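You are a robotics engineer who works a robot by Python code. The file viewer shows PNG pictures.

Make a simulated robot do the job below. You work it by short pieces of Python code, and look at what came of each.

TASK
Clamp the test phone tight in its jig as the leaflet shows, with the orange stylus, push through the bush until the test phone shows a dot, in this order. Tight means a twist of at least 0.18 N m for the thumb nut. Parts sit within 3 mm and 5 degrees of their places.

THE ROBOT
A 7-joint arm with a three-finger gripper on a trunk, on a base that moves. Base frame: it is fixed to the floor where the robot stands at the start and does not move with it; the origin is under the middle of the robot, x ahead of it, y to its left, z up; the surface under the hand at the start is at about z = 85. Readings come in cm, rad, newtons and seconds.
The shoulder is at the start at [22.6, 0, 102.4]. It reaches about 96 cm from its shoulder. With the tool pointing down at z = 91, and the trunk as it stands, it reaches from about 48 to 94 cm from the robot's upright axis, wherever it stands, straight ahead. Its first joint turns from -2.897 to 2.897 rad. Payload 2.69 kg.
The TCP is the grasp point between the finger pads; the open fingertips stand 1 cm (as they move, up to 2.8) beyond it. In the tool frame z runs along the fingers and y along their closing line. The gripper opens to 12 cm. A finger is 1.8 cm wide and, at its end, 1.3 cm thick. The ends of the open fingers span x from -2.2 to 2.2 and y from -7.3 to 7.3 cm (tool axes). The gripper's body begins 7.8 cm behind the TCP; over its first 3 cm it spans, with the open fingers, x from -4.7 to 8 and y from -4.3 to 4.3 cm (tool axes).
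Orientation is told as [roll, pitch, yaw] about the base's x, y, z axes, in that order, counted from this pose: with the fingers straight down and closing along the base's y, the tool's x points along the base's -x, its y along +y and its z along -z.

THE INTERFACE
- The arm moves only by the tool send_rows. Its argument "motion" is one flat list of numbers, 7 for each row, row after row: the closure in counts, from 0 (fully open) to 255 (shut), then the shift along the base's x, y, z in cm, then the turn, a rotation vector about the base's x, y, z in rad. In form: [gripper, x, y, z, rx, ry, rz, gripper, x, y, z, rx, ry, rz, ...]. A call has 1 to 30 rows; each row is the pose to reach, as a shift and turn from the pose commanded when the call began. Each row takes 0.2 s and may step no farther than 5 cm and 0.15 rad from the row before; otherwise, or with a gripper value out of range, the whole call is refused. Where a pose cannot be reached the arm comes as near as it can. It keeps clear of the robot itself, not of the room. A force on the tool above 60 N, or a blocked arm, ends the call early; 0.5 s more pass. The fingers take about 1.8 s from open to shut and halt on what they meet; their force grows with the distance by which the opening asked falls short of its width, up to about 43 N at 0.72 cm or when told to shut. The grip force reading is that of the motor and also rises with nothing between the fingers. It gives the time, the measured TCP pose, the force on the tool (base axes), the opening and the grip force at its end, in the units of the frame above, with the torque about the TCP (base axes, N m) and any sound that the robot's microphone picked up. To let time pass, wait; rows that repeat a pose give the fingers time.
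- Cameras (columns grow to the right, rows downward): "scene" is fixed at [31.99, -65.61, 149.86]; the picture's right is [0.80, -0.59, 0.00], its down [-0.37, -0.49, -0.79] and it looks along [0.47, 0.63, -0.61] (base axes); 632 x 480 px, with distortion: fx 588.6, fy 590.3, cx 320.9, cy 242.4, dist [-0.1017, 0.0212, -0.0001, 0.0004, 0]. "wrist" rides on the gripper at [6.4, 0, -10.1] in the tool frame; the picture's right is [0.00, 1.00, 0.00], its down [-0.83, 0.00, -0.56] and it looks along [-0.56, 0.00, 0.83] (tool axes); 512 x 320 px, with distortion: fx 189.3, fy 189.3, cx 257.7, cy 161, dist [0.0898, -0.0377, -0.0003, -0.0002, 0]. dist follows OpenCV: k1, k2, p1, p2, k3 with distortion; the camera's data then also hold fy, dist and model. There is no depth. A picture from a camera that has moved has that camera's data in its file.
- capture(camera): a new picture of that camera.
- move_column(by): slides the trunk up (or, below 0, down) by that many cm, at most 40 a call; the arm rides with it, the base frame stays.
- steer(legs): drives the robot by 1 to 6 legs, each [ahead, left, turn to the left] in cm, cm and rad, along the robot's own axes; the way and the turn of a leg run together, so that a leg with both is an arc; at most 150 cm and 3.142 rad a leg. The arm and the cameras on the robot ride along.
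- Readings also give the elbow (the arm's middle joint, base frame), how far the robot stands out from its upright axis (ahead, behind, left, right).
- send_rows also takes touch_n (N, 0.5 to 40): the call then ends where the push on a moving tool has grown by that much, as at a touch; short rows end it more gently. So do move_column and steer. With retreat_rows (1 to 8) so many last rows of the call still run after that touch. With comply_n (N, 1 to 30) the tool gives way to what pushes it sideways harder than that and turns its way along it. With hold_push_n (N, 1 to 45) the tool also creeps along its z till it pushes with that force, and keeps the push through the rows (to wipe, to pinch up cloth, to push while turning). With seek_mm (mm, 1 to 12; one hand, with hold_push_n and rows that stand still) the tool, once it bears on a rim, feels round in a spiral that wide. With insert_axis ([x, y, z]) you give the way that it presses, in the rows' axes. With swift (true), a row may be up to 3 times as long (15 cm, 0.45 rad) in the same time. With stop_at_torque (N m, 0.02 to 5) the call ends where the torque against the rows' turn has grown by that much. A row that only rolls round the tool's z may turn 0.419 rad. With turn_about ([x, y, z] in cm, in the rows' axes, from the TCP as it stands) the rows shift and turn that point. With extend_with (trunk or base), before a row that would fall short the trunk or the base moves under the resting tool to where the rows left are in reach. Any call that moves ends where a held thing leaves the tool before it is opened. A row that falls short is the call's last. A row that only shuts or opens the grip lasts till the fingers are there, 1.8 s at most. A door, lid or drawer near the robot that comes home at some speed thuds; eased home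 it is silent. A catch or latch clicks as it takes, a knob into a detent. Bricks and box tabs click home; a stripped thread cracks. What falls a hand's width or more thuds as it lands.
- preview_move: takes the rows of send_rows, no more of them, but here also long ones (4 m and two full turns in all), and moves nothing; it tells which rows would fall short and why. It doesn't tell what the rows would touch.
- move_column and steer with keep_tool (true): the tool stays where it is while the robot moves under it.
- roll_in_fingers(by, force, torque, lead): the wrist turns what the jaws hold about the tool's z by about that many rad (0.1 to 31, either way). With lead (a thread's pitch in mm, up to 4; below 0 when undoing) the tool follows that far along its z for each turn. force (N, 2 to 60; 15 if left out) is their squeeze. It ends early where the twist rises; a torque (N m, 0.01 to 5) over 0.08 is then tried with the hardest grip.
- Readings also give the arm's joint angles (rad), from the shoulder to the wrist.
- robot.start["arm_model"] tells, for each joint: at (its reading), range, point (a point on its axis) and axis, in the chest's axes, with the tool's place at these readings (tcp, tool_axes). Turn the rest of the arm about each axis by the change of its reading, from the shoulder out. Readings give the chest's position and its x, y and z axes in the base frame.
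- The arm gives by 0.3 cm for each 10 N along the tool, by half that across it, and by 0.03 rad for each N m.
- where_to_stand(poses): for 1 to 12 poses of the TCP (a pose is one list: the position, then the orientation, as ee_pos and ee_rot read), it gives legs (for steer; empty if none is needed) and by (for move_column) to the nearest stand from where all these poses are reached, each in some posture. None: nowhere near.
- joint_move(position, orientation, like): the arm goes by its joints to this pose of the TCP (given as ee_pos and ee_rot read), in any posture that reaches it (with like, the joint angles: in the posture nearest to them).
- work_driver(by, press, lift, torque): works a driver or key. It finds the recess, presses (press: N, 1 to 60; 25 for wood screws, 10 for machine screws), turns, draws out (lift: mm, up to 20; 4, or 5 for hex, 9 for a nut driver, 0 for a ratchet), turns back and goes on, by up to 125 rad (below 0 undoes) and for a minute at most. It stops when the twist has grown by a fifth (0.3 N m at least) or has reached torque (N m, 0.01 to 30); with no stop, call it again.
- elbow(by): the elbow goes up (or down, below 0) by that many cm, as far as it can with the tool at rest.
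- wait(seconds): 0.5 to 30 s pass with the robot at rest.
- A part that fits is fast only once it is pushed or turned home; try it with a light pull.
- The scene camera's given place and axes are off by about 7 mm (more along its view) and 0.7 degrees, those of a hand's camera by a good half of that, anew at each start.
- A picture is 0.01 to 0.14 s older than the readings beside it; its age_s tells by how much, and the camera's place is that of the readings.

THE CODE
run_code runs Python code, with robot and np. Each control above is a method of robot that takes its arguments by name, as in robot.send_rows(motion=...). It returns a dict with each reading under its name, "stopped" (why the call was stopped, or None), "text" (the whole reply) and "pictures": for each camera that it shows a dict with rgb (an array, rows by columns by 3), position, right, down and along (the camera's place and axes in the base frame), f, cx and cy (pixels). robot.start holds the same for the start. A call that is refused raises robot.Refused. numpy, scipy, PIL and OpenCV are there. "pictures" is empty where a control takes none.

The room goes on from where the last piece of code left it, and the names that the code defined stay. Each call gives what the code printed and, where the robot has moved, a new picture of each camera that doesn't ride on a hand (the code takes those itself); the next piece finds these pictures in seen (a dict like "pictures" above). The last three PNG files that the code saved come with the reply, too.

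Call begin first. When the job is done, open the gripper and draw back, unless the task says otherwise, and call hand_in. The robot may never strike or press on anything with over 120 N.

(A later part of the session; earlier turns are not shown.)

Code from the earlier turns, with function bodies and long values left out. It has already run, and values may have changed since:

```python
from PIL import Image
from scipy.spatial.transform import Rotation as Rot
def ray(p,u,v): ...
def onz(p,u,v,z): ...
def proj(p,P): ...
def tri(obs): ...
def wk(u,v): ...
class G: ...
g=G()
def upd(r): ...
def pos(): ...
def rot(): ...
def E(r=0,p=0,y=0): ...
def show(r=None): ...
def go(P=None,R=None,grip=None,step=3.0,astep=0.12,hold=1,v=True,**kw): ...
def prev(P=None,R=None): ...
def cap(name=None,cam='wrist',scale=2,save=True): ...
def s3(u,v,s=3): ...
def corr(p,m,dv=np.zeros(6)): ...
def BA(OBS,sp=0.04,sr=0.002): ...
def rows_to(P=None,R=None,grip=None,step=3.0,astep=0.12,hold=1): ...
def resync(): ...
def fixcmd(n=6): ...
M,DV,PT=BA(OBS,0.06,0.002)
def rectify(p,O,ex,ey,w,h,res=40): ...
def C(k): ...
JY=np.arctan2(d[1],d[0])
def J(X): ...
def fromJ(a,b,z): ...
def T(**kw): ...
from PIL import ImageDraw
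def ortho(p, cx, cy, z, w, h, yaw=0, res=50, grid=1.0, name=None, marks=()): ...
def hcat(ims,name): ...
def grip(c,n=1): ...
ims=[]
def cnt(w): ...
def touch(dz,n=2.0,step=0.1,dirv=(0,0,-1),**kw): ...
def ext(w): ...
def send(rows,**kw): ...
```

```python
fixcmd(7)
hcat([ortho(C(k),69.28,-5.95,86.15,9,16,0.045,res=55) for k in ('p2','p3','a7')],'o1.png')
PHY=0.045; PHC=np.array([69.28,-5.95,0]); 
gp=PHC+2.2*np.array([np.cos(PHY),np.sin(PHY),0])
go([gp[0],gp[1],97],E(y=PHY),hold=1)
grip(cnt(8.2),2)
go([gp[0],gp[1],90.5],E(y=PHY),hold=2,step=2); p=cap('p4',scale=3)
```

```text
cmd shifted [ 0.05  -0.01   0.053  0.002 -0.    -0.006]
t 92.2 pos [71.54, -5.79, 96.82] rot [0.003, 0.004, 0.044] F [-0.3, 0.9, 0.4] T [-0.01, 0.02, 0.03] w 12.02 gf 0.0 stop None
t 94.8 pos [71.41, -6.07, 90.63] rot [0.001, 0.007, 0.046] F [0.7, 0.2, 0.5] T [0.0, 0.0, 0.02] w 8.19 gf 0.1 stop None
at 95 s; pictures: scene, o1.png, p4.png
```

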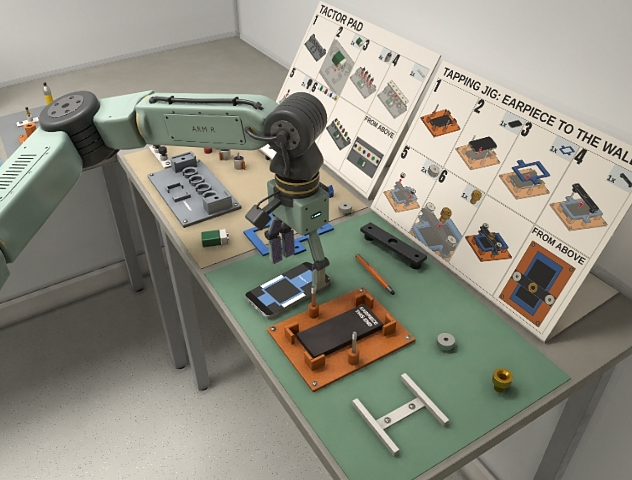

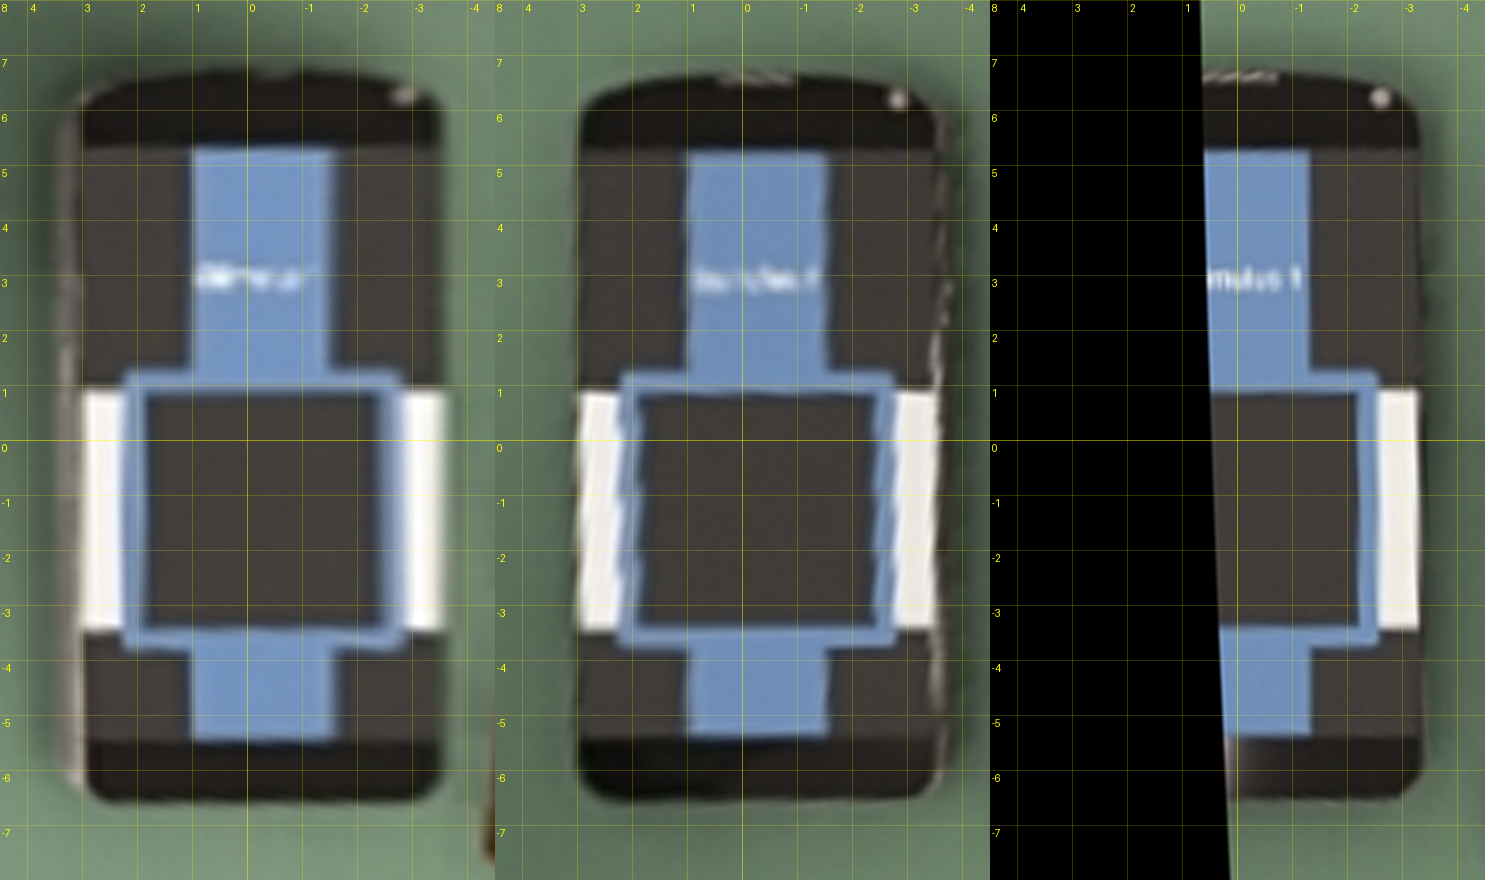

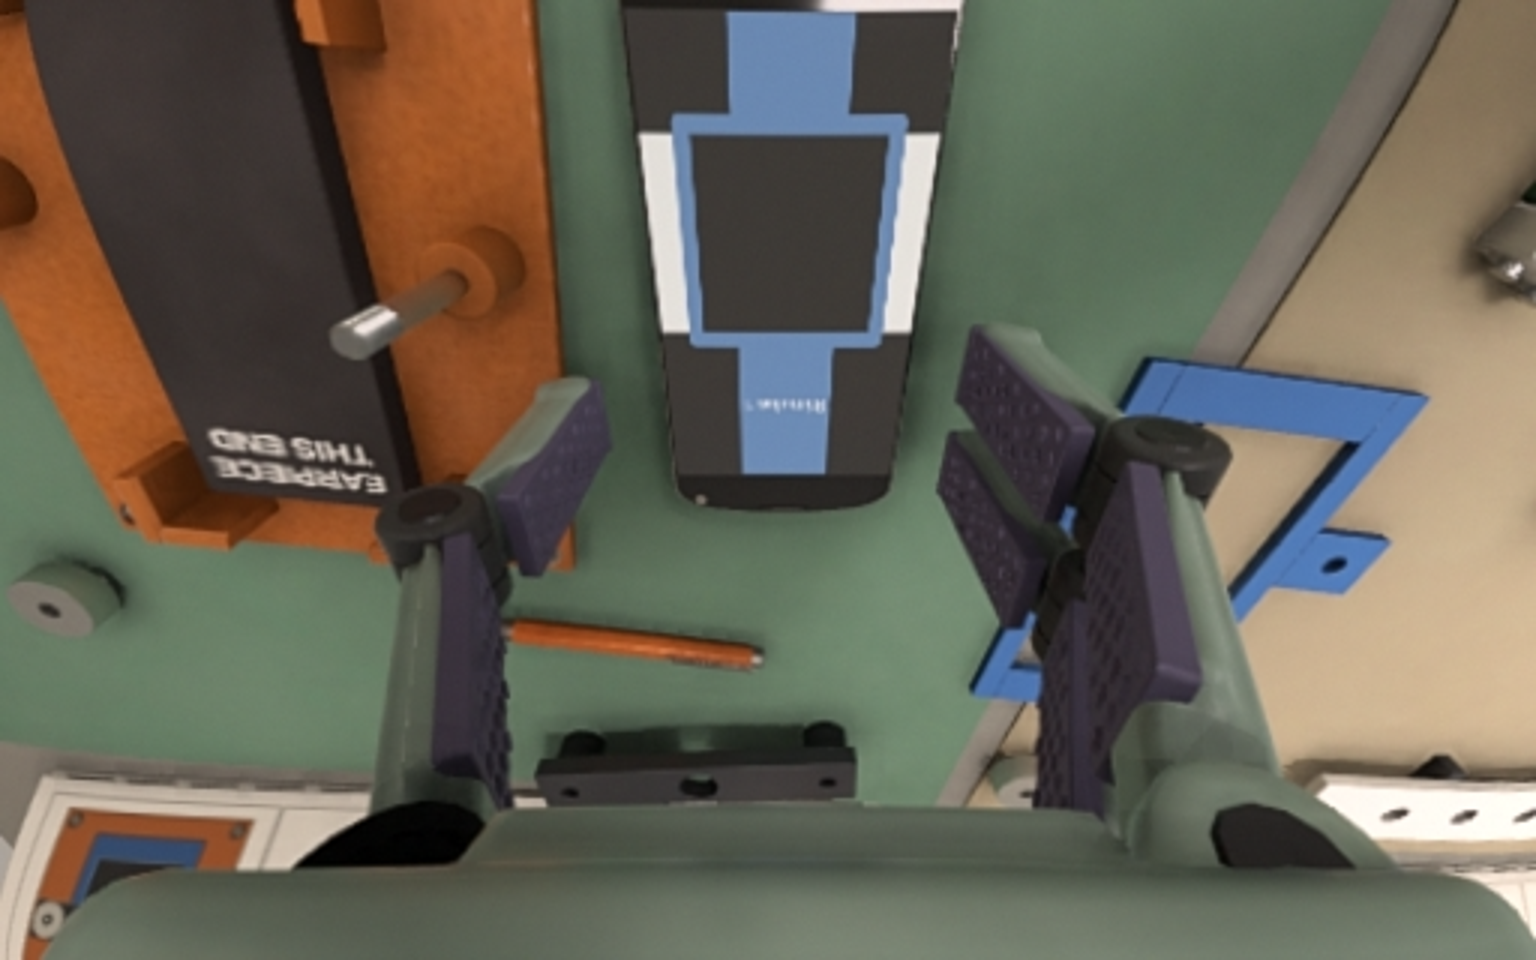

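```python
r=go([gp[0],gp[1],87.95],None,step=0.5,hold=1,touch_n=4)
for w in (7.4,6.8,6.2):
    r=grip(cnt(w),2); show(r)
cap('p5',scale=3)
r=go([gp[0],gp[1],89.5],None,step=0.5,hold=2)
r=go([gp[0],gp[1],96.5],None,step=2,hold=3); print(r['text'])
cap('p6',scale=3)
```

```text
t 96.4 pos [71.59, -5.76, 87.81] rot [0.001, 0.007, 0.046] F [-0.9, 0.2, -0.3] T [-0.04, -0.01, 0.03] w 8.19 gf 0.0 stop None
t 97.2 pos [71.59, -5.76, 87.82] rot [0.001, 0.007, 0.046] F [0.2, -0.7, -0.6] T [0.0, 0.02, 0.01] w 7.41 gf 0.0 stop None
t 98.0 pos [71.59, -5.77, 87.82] rot [0.001, 0.007, 0.046] F [-0.4, 0.0, -0.2] T [-0.02, -0.03, 0.02] w 6.8 gf 0.1 stop None
t 99.0 pos [71.59, -5.77, 87.84] rot [0.001, 0.007, 0.046] F [0.4, 0.1, -0.1] T [0.0, -0.02, -0.01] w 6.71 gf 24.0 stop None
t 100.4 pos [71.34, -5.8, 89.3] rot [0.001, 0.007, 0.046] F [0.4, -0.3, -0.4] T [-0.01, -0.03, 0.04] w 6.07 gf 0.1 stop None
t 101.2 pos [71.5, -5.71, 89.99] rot [0.002, 0.006, 0.045] F [-0.1, -0.5, -0.8] T [-0.01, -0.04, 0.01] w 6.2 gf 0.1 stop stopped in row 2: the held thing left the tool; the commanded pose is now the measured one
t: 101.2
ee_pos: [71.5, -5.71, 89.99]
ee_rot: [0.002, 0.006, 0.045]
contact_force: [-0.1, -0.5, -0.8]
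torque: [-0.01, -0.04, 0.01]
width: 6.2
grip_force: 0.1
joint angles: [-0.789, 1.714, 1.398, 1.787, -1.754, -1.71, -1.07]
elbow: [50.08, 22.69, 108.35]
joints allow a turn about the tool's z of: [4.014, -2.094]
trunk travel left (down, up): [-60.1, 1.2]
robot x, y, heading: [0.2, 0.02, 0.005]
stands out: [76.6, 30.6, 30.6, 30.6]
chest position: [12.65, 0.0, 102.32]
chest axes: [[1.0, 0.0, -0.0003], [0.0, 1.0, -0.0001], [0.0003, 0.0001, 1.0]]
stopped in row 2: the held thing left the tool; the commanded pose is now the measured one
at 101 s; pictures: scene, p5.png, p6.png
```

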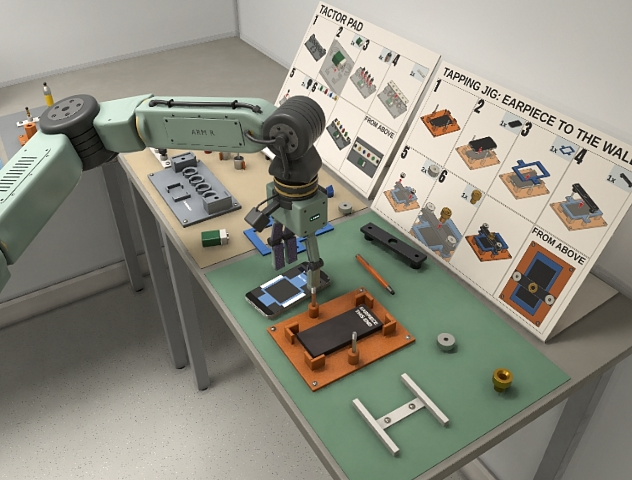

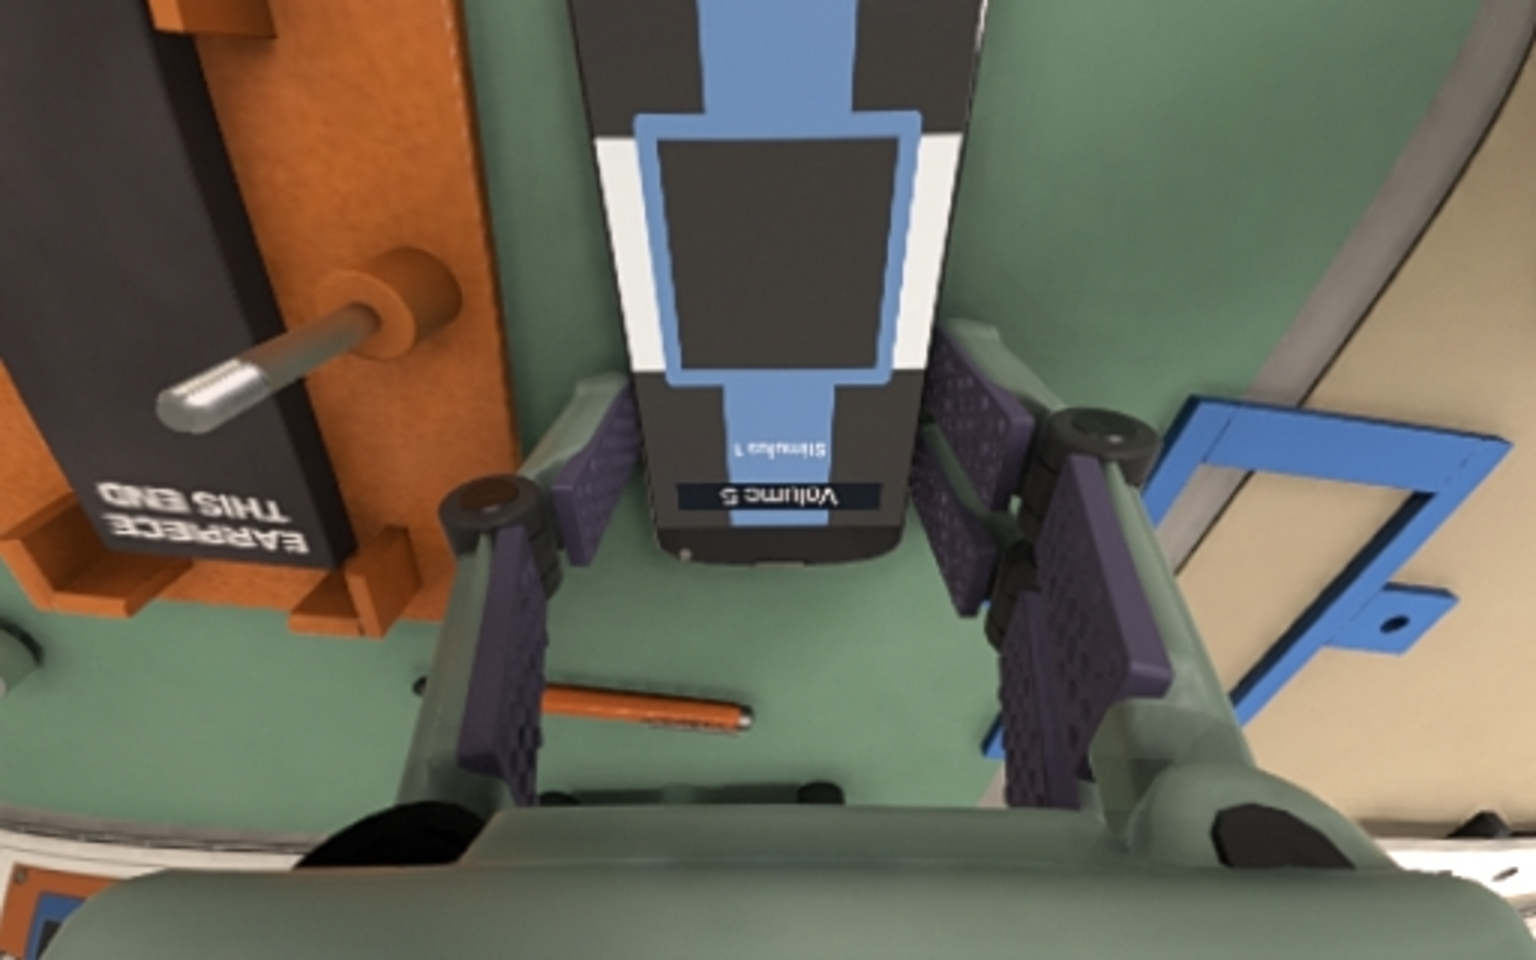

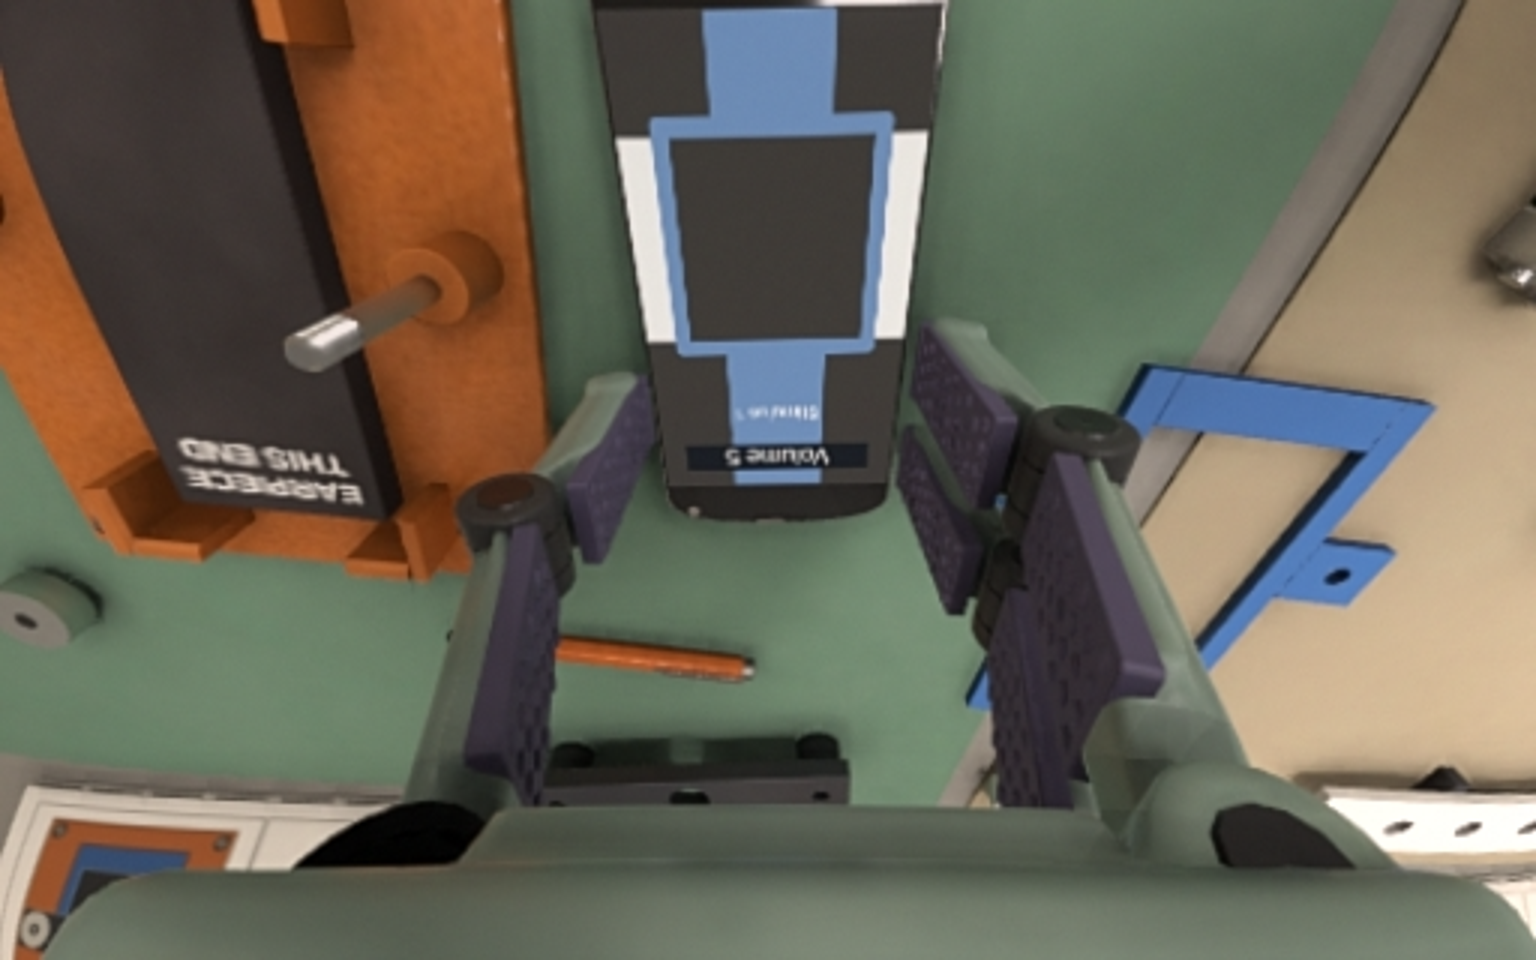

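```python
grip(cnt(8),1)
go([71.5,-5.8,97],None,grip=cnt(8),hold=0)
grip(0,1)
go([70,-5,97],E(y=-1.52),hold=0)
prev([70,-5,91],E(p=-0.7,y=-1.52))
go([70,-5,96],E(p=-0.7,y=-1.52),hold=0)
go([70,-5,91],E(p=-0.7,y=-1.52),hold=2,step=2); p=cap('k1',scale=3)
Image.fromarray(p['rgb']).crop((120,0,400,140)).rotate(180).resize((1680,840),Image.BICUBIC).save('k1c.png')
```

```text
t 103.1 pos [71.73, -5.82, 97.04] rot [0.001, 0.006, 0.045] F [1.3, 0.3, -0.4] T [0.0, 0.0, 0.0] w 8.0 gf 0.1 stop None
t 107.2 pos [70.06, -5.21, 97.16] rot [0.002, 0.002, -1.523] F [0.5, 0.6, 0.3] T [-0.01, -0.04, -0.03] w 12.01 gf 0.0 stop None
every row is in reach
t 109.0 pos [70.06, -5.12, 96.17] rot [0.007, -0.699, -1.528] F [0.0, 0.1, 0.1] T [0.02, 0.02, 0.0] w 12.01 gf 0.1 stop None
t 110.2 pos [70.01, -5.21, 91.16] rot [0.006, -0.699, -1.526] F [0.9, -0.2, 0.6] T [-0.03, 0.0, 0.01] w 12.01 gf 0.2 stop None
at 110 s; pictures: scene, k1.png, k1c.png
```

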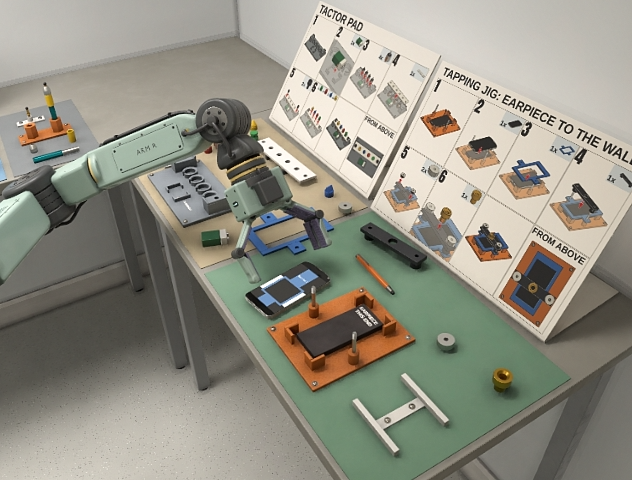

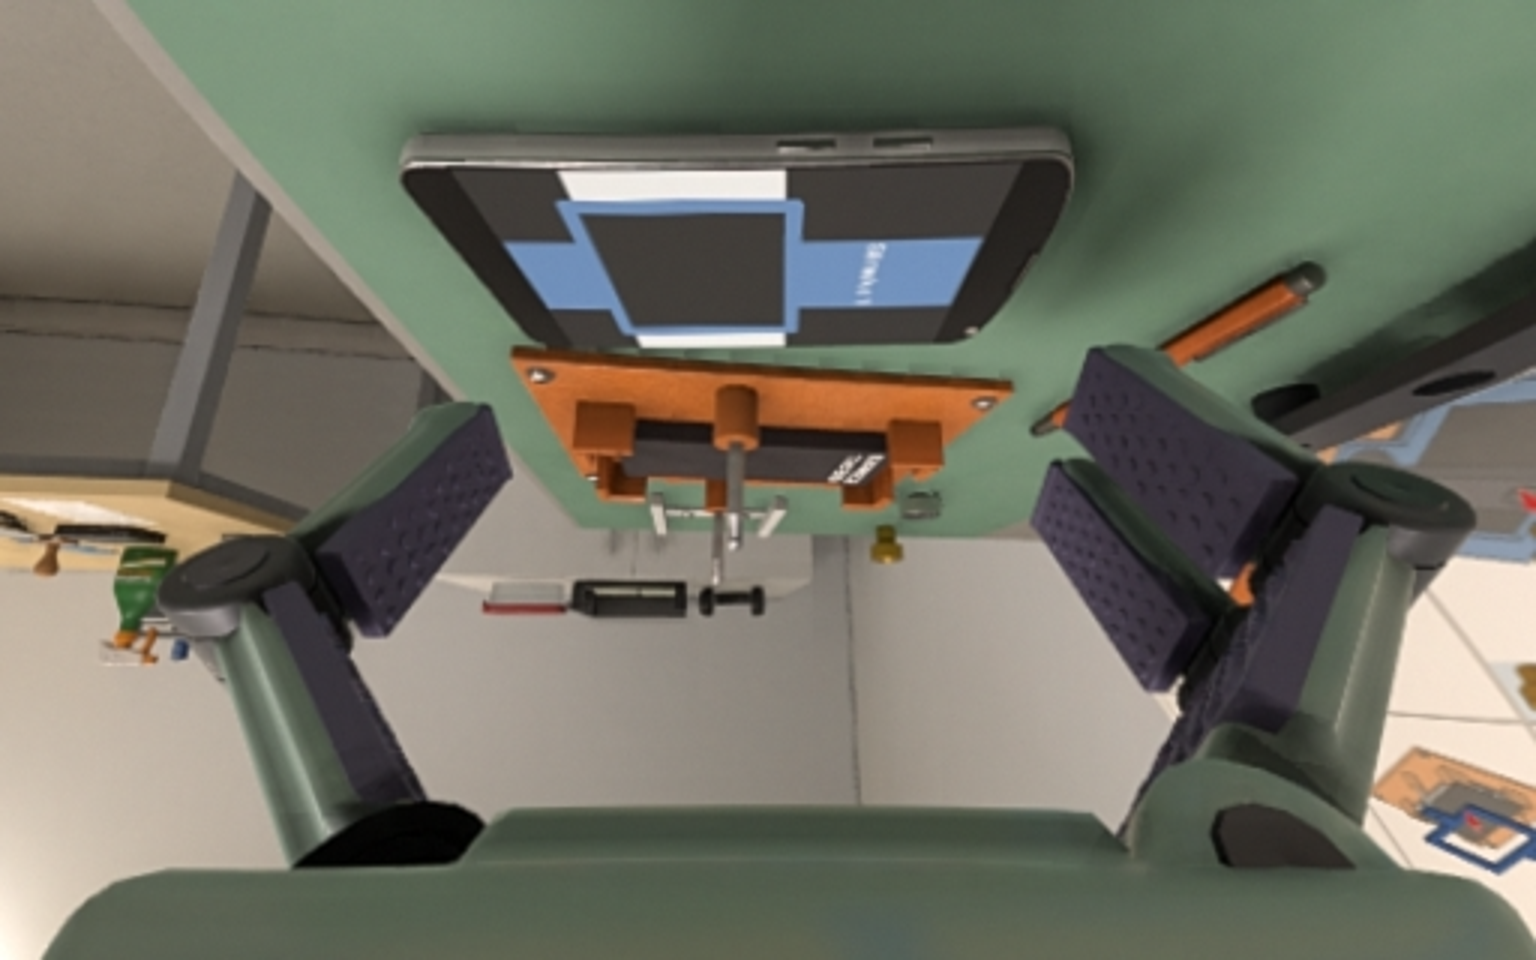

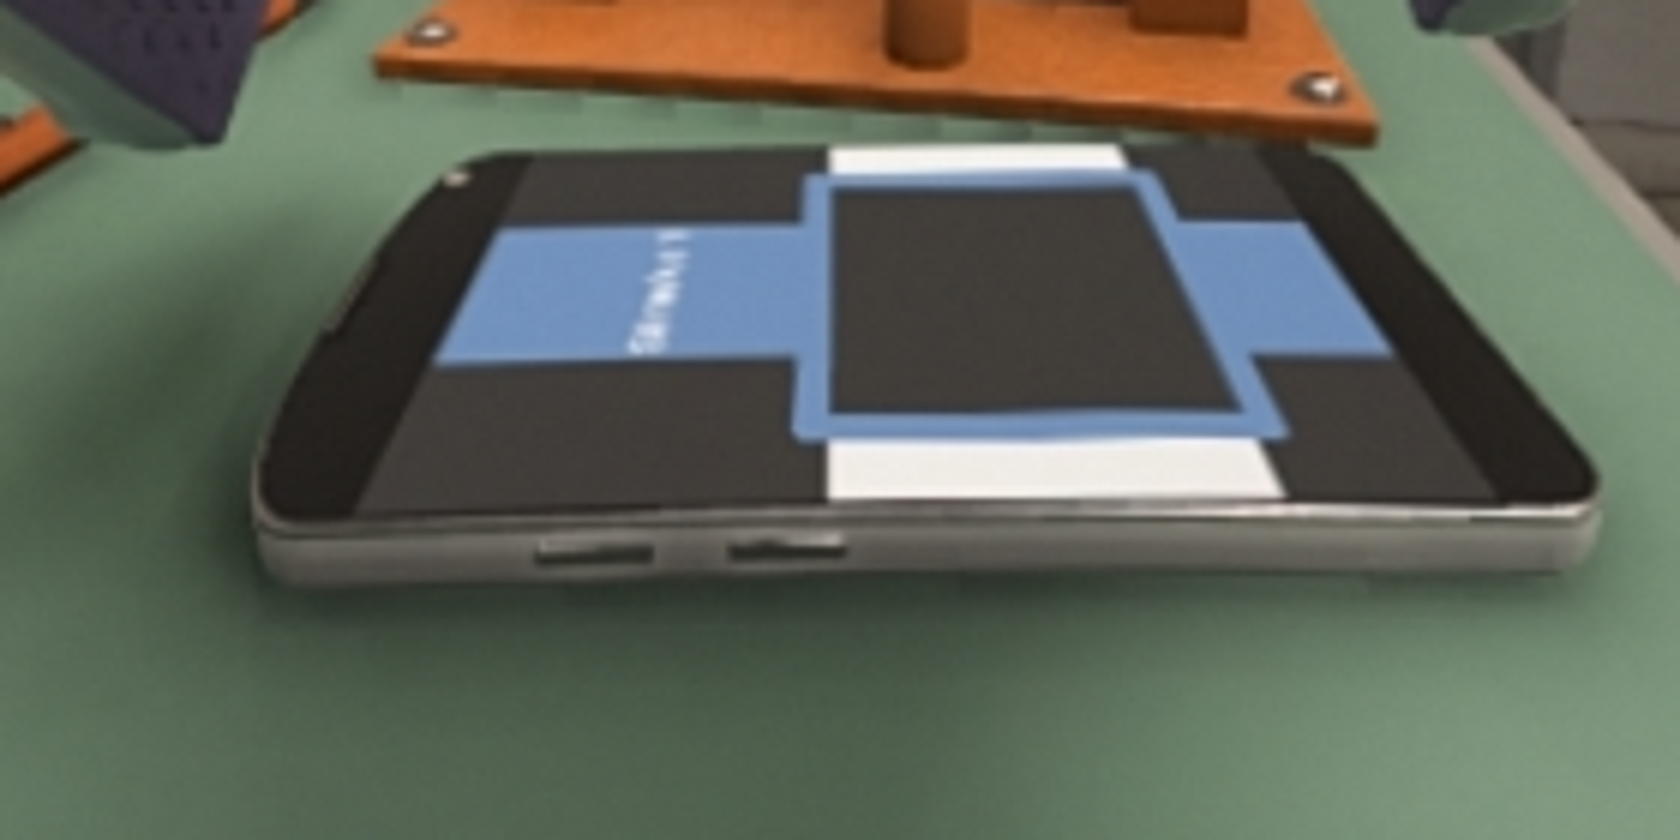

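```python
q=C('k1')
def loc(X,c=PHC,y=0.06): return np.array([(X-c)[:2]@[np.cos(y),np.sin(y)],(X-c)[:2]@[-np.sin(y),np.cos(y)],X[2]])
for n,uv,z in (('k1a',(777,146),85.7),('k1b',(836,144),85.7),('k2a',(873,143),85.7),('k2b',(933,142),85.7),('scrF',(787,171),86.15),('scrN',(557,172),86.15),('top',(1075,170),86.0),('bot',(400,170),86.0)):
    print(n,loc(onz(q,*s3(*uv),z)))
go([70,-5,98],E(p=-0.7,y=-1.52),hold=0,v=False)
go([70,-6,99],E(y=-1.0),hold=0,v=False)
go([70,-6,99],E(y=0.5),hold=0,v=False)
prev([71,-7,94],E(p=-0.6,y=1.6))
```

```text
k1a [ 0.747  3.344 85.7  ]
k1b [ 1.861  3.373 85.7  ]
k2a [ 2.556  3.382 85.7  ]
k2b [ 3.68   3.375 85.7  ]
scrF [ 0.934  3.228 86.15 ]
scrN [-3.423  3.18  86.15 ]
top [ 6.475  2.943 86.   ]
bot [-6.449  3.006 86.   ]
every row is in reach
at 116 s; pictures: scene
```

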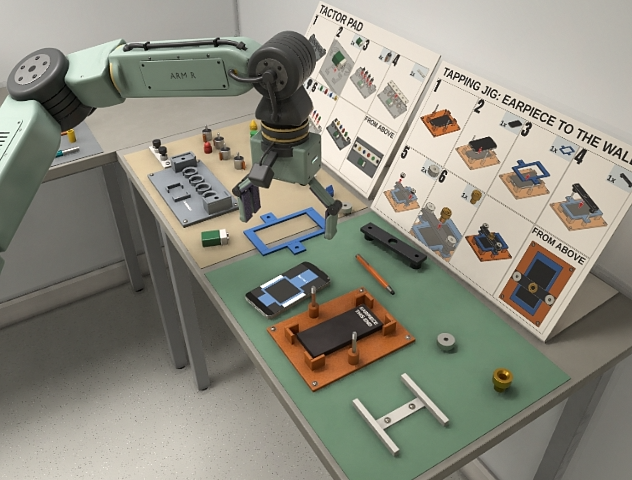

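```python
go([71,-7,99],E(y=1.55),hold=0,v=False)
go([71,-7,98],E(p=-0.6,y=1.55),hold=0,v=False)
go([71,-7,93.5],E(p=-0.6,y=1.55),hold=2,step=2); p=cap('k2',scale=3); print(g.last['joint angles'])
Image.fromarray(p['rgb']).crop((120,0,400,140)).rotate(180).resize((1680,840),Image.BICUBIC).save('k2c.png')
```

```text
t 121.2 pos [71.03, -7.18, 93.42] rot [0.004, -0.601, 1.549] F [-0.4, -0.7, -0.1] T [0.01, 0.01, 0.01] w 12.01 gf 0.1 stop None
[-0.442, 2.075, 1.745, 1.67, -1.799, -1.909, -2.665]
at 121 s; pictures: scene, k2.png, k2c.png
```

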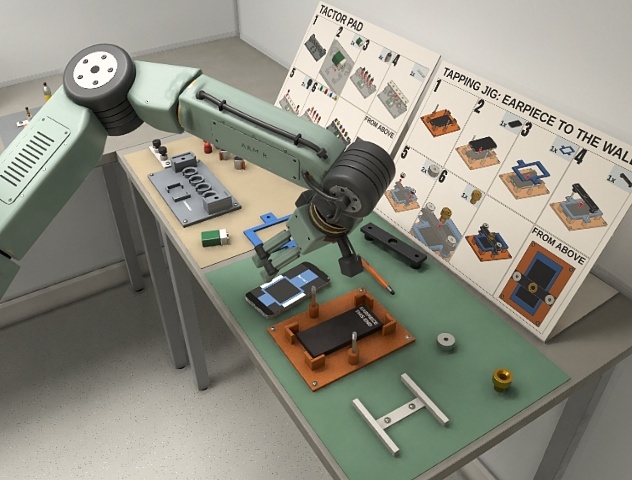

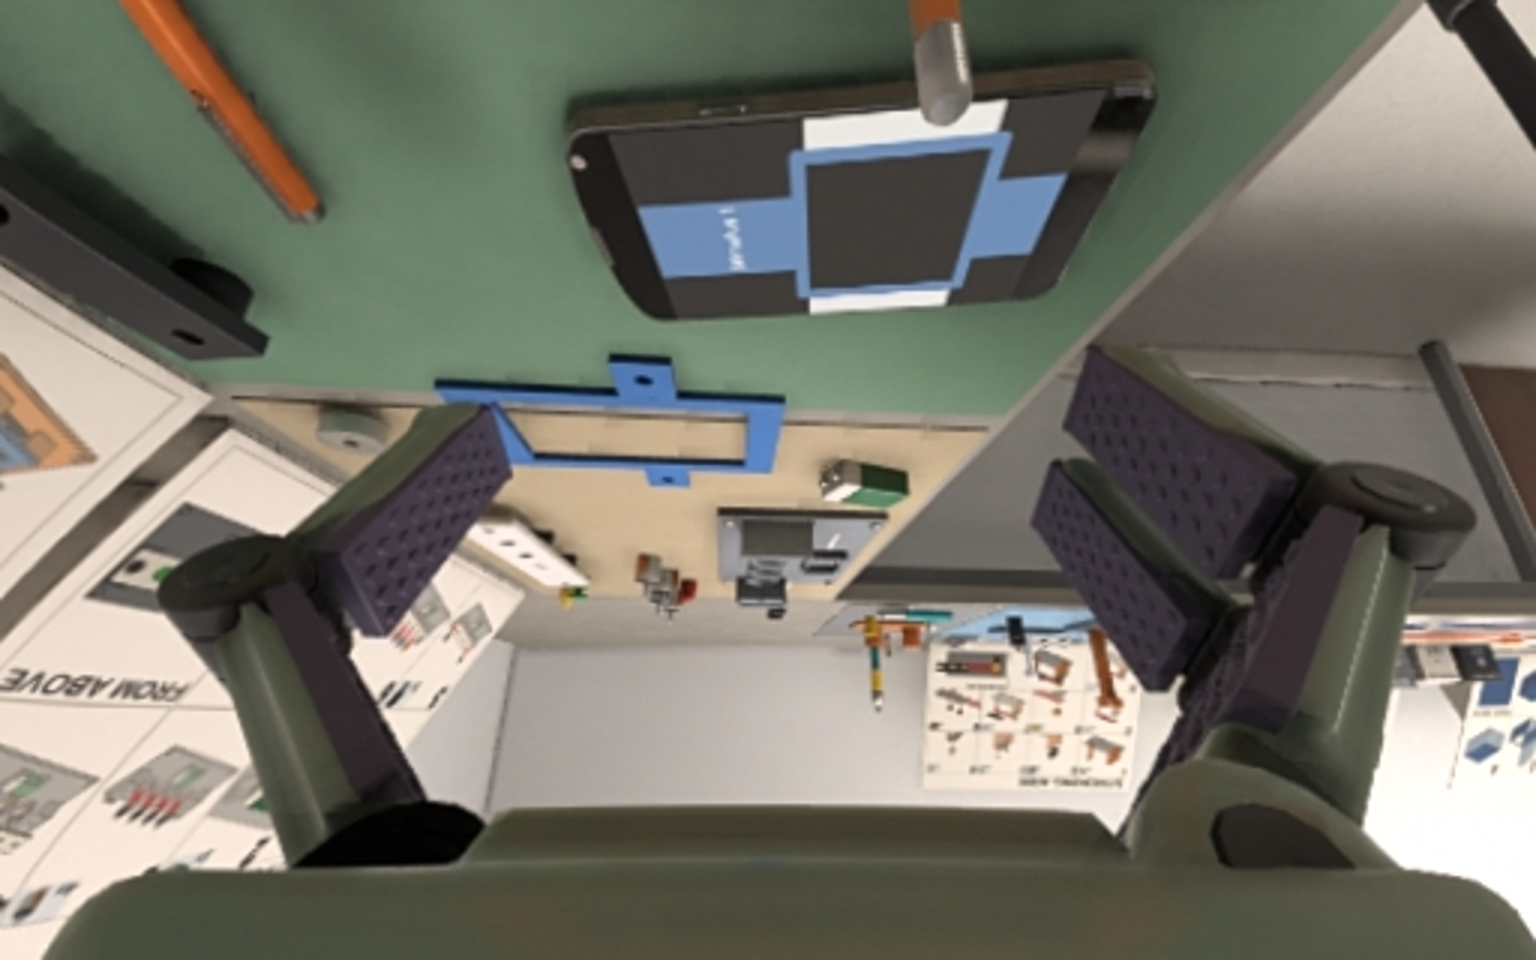

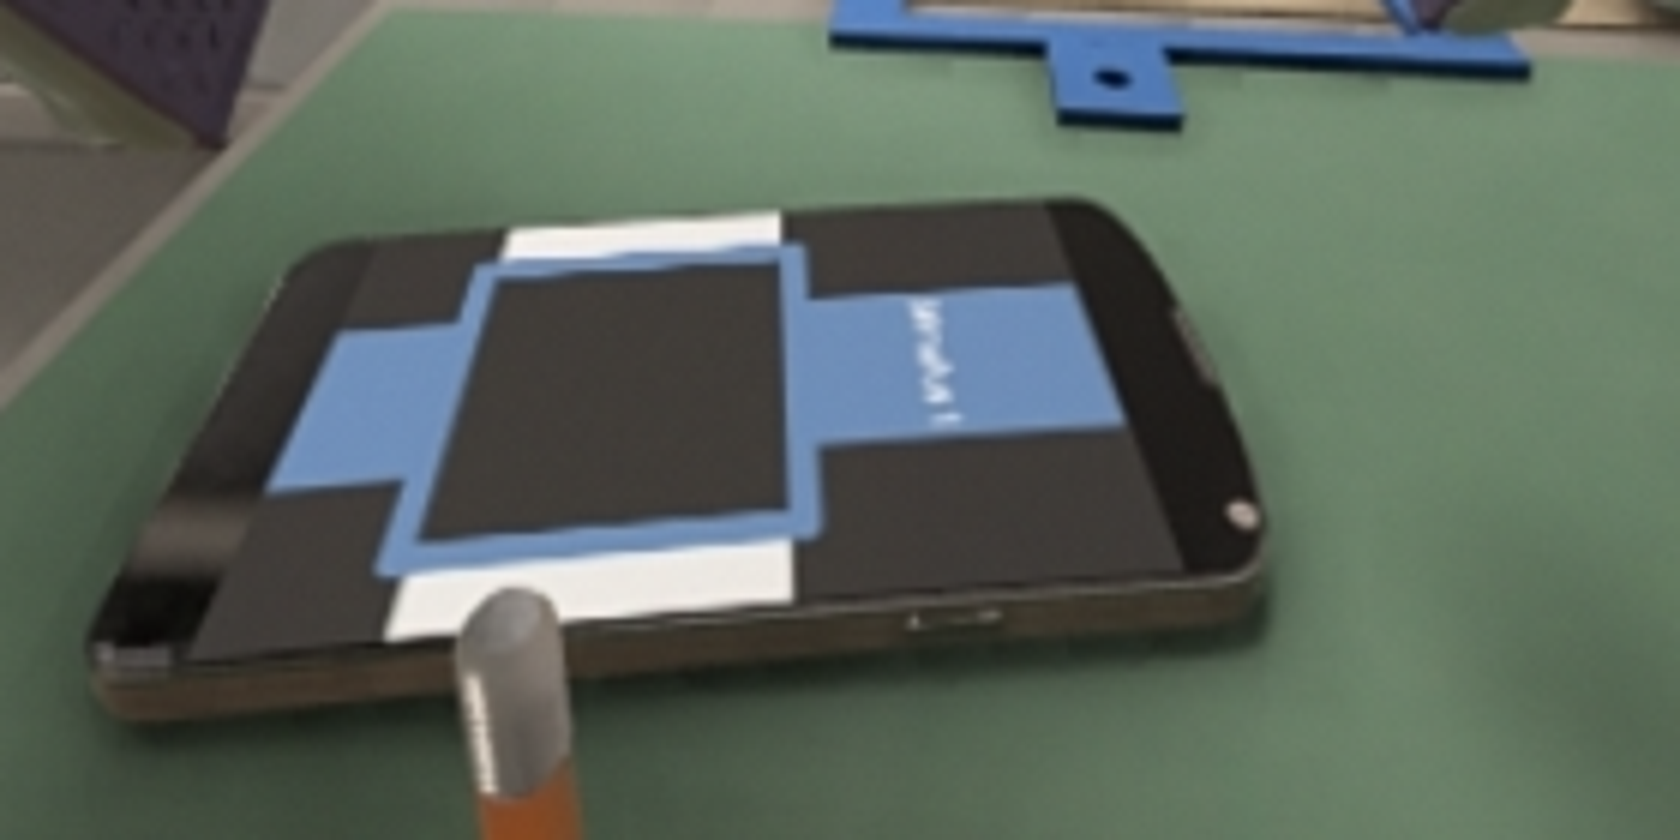

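```python
q=C('k2')
for n,uv,z in (('pa',(699,113),85.7),('pb',(748,108),85.7),('scrF',(803,120),86.15),('scrN',(1008,100),86.15)):
    print(n,loc(onz(q,*s3(*uv),z)))
go([71,-7,99],E(p=-0.6,y=1.55),hold=0,v=False)
go([70,-7,99],E(y=1.0),hold=0,v=False)
go([68,-6,97],E(y=0.06),hold=2); cap('p7',save=False)
# wrist camera in the tool frame
allp=[p for k,p in g.pics.items() if p['rgb'].shape[1]==512]
offs=np.array([p['ee_R'].T@(p['position']-p['ee_pos']) for p in allp]); 
Rm=Rot.from_matrix([p['ee_R'].T@np.stack([p['right'],p['down'],p['along']],1) for p in allp]).mean().as_matrix()
print(np.median(offs,0),offs.std(0),len(offs))
def toolcam(p):
    q=dict(p); q['position']=CT.copy(); q['right'],q['down'],q['along']=RT.T; return q
CT=np.array([6.42,0,-10.12])+Rm@M[:3]; RT=Rm@Rot.from_rotvec(M[3:]).as_matrix(); print(CT,RT)
def gridimg(a,res,x0,y0,sx=1,sy=1,st=1.0):
    im=Image.fromarray(a); d=ImageDraw.Draw(im,'RGBA')
    for k in np.arange(-30,30,st):
        x=(k-x0)*sx*res; y=(k-y0)*sy*res
        d.line([(x,0),(x,im.height)],fill=(255,255,0,70)); d.text((x+2,2),f'{k:g}',fill=(255,255,0,255))
        d.line([(0,y),(im.width,y)],fill=(255,255,0,70)); d.text((2,y+2),f'{k:g}',fill=(255,255,0,255))
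    return im
q=toolcam(g.pics['g120'])
hcat([gridimg(rectify(q,[0.9,-7,-6],[0,1,0],[0,0,1],7,10,90),90,-7,-6),gridimg(rectify(q,[2.2,0,-6],[0,1,0],[0,0,1],7,10,90),90,0,-6)],'f.png')
```

```text
pa [ 3.349 -3.244 85.7  ]
pb [ 2.234 -3.282 85.7  ]
scrF [ 1.013 -3.254 86.15 ]
scrN [-3.329 -3.307 86.15 ]
t 126.1 pos [67.94, -5.91, 97.16] rot [-0.003, 0.0, 0.057] F [0.4, 1.1, 0.0] T [-0.02, -0.01, 0.0] w 12.01 gf 0.1 stop None
[  6.534  -0.002 -10.16 ] [0.085 0.092 0.063] 28
[  6.281  -0.15  -10.183] [[ 0.006 -0.83  -0.558]
 [ 1.     0.003  0.006]
 [-0.004 -0.558  0.83 ]]
at 126 s; pictures: scene, f.png
```

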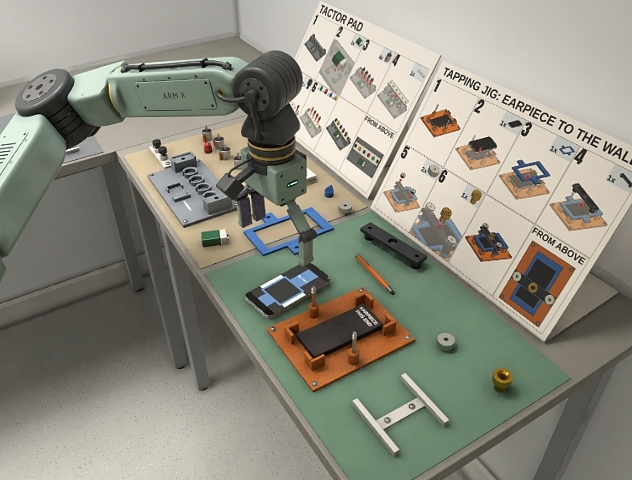

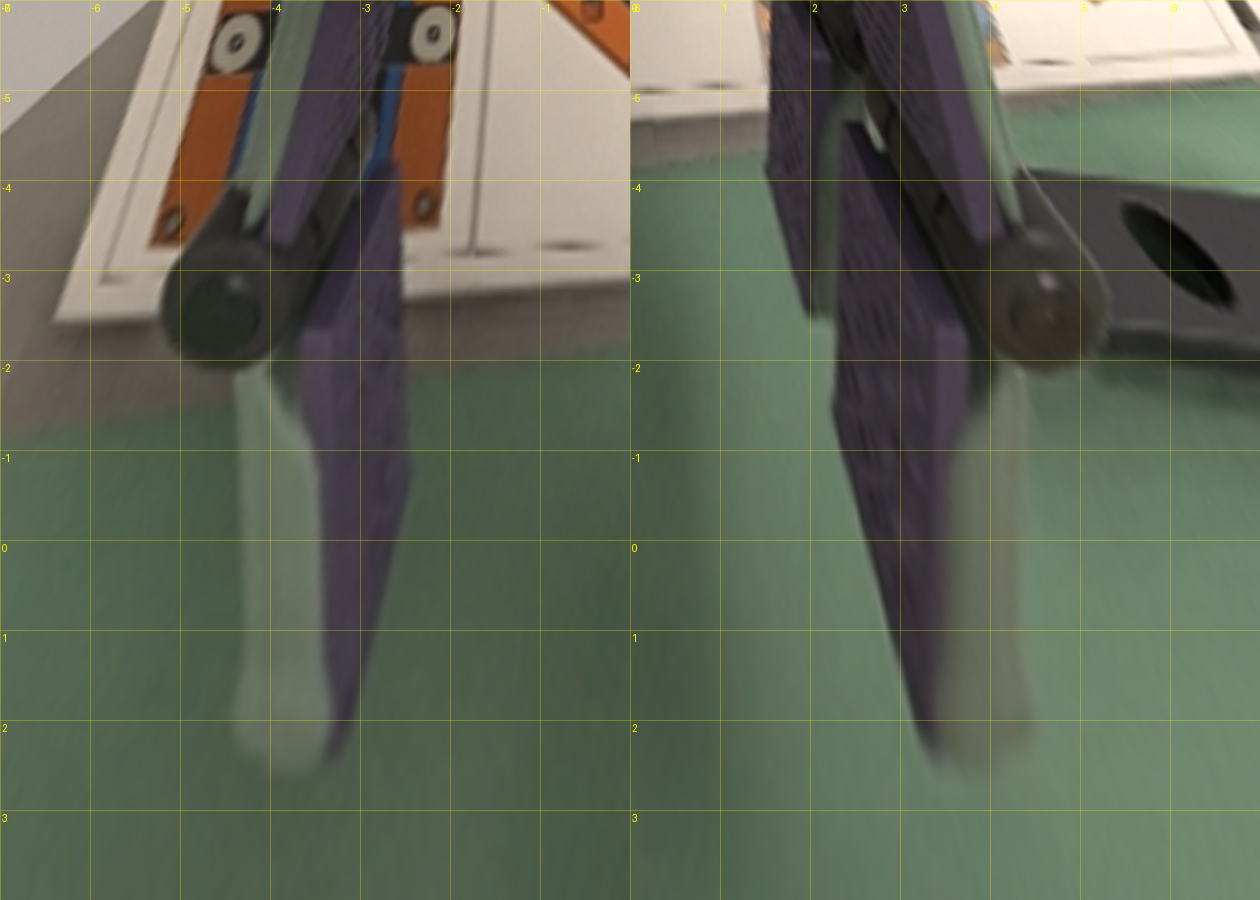

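```python
CT=np.median(offs,0)+Rm@M[:3]; print(CT)
ims=[]
for k in ('p5','p6'):
    q=toolcam(g.pics[k])
    ims+=[gridimg(rectify(q,[0.9,-6,-4],[0,1,0],[0,0,1],4,8,100),100,-6,-4),gridimg(rectify(q,[2.2,2,-4],[0,1,0],[0,0,1],4,8,100),100,2,-4)]
hcat(ims,'f.png')
hcat([ortho(C(k),69.28,-5.95,86.15,9,16,0.06,res=55) for k in ('p7','p6','p5')],'o1.png')
hcat([ortho(C(k),*fromJ(-1.28,5.4,0)[:2],87.55,3,3,JY,res=130,grid=0.5) for k in ('p4','p5','a2','p3')],'o2.png')
```

```text
[  6.395  -0.152 -10.223]
at 126 s; pictures: f.png, o1.png, o2.png
```

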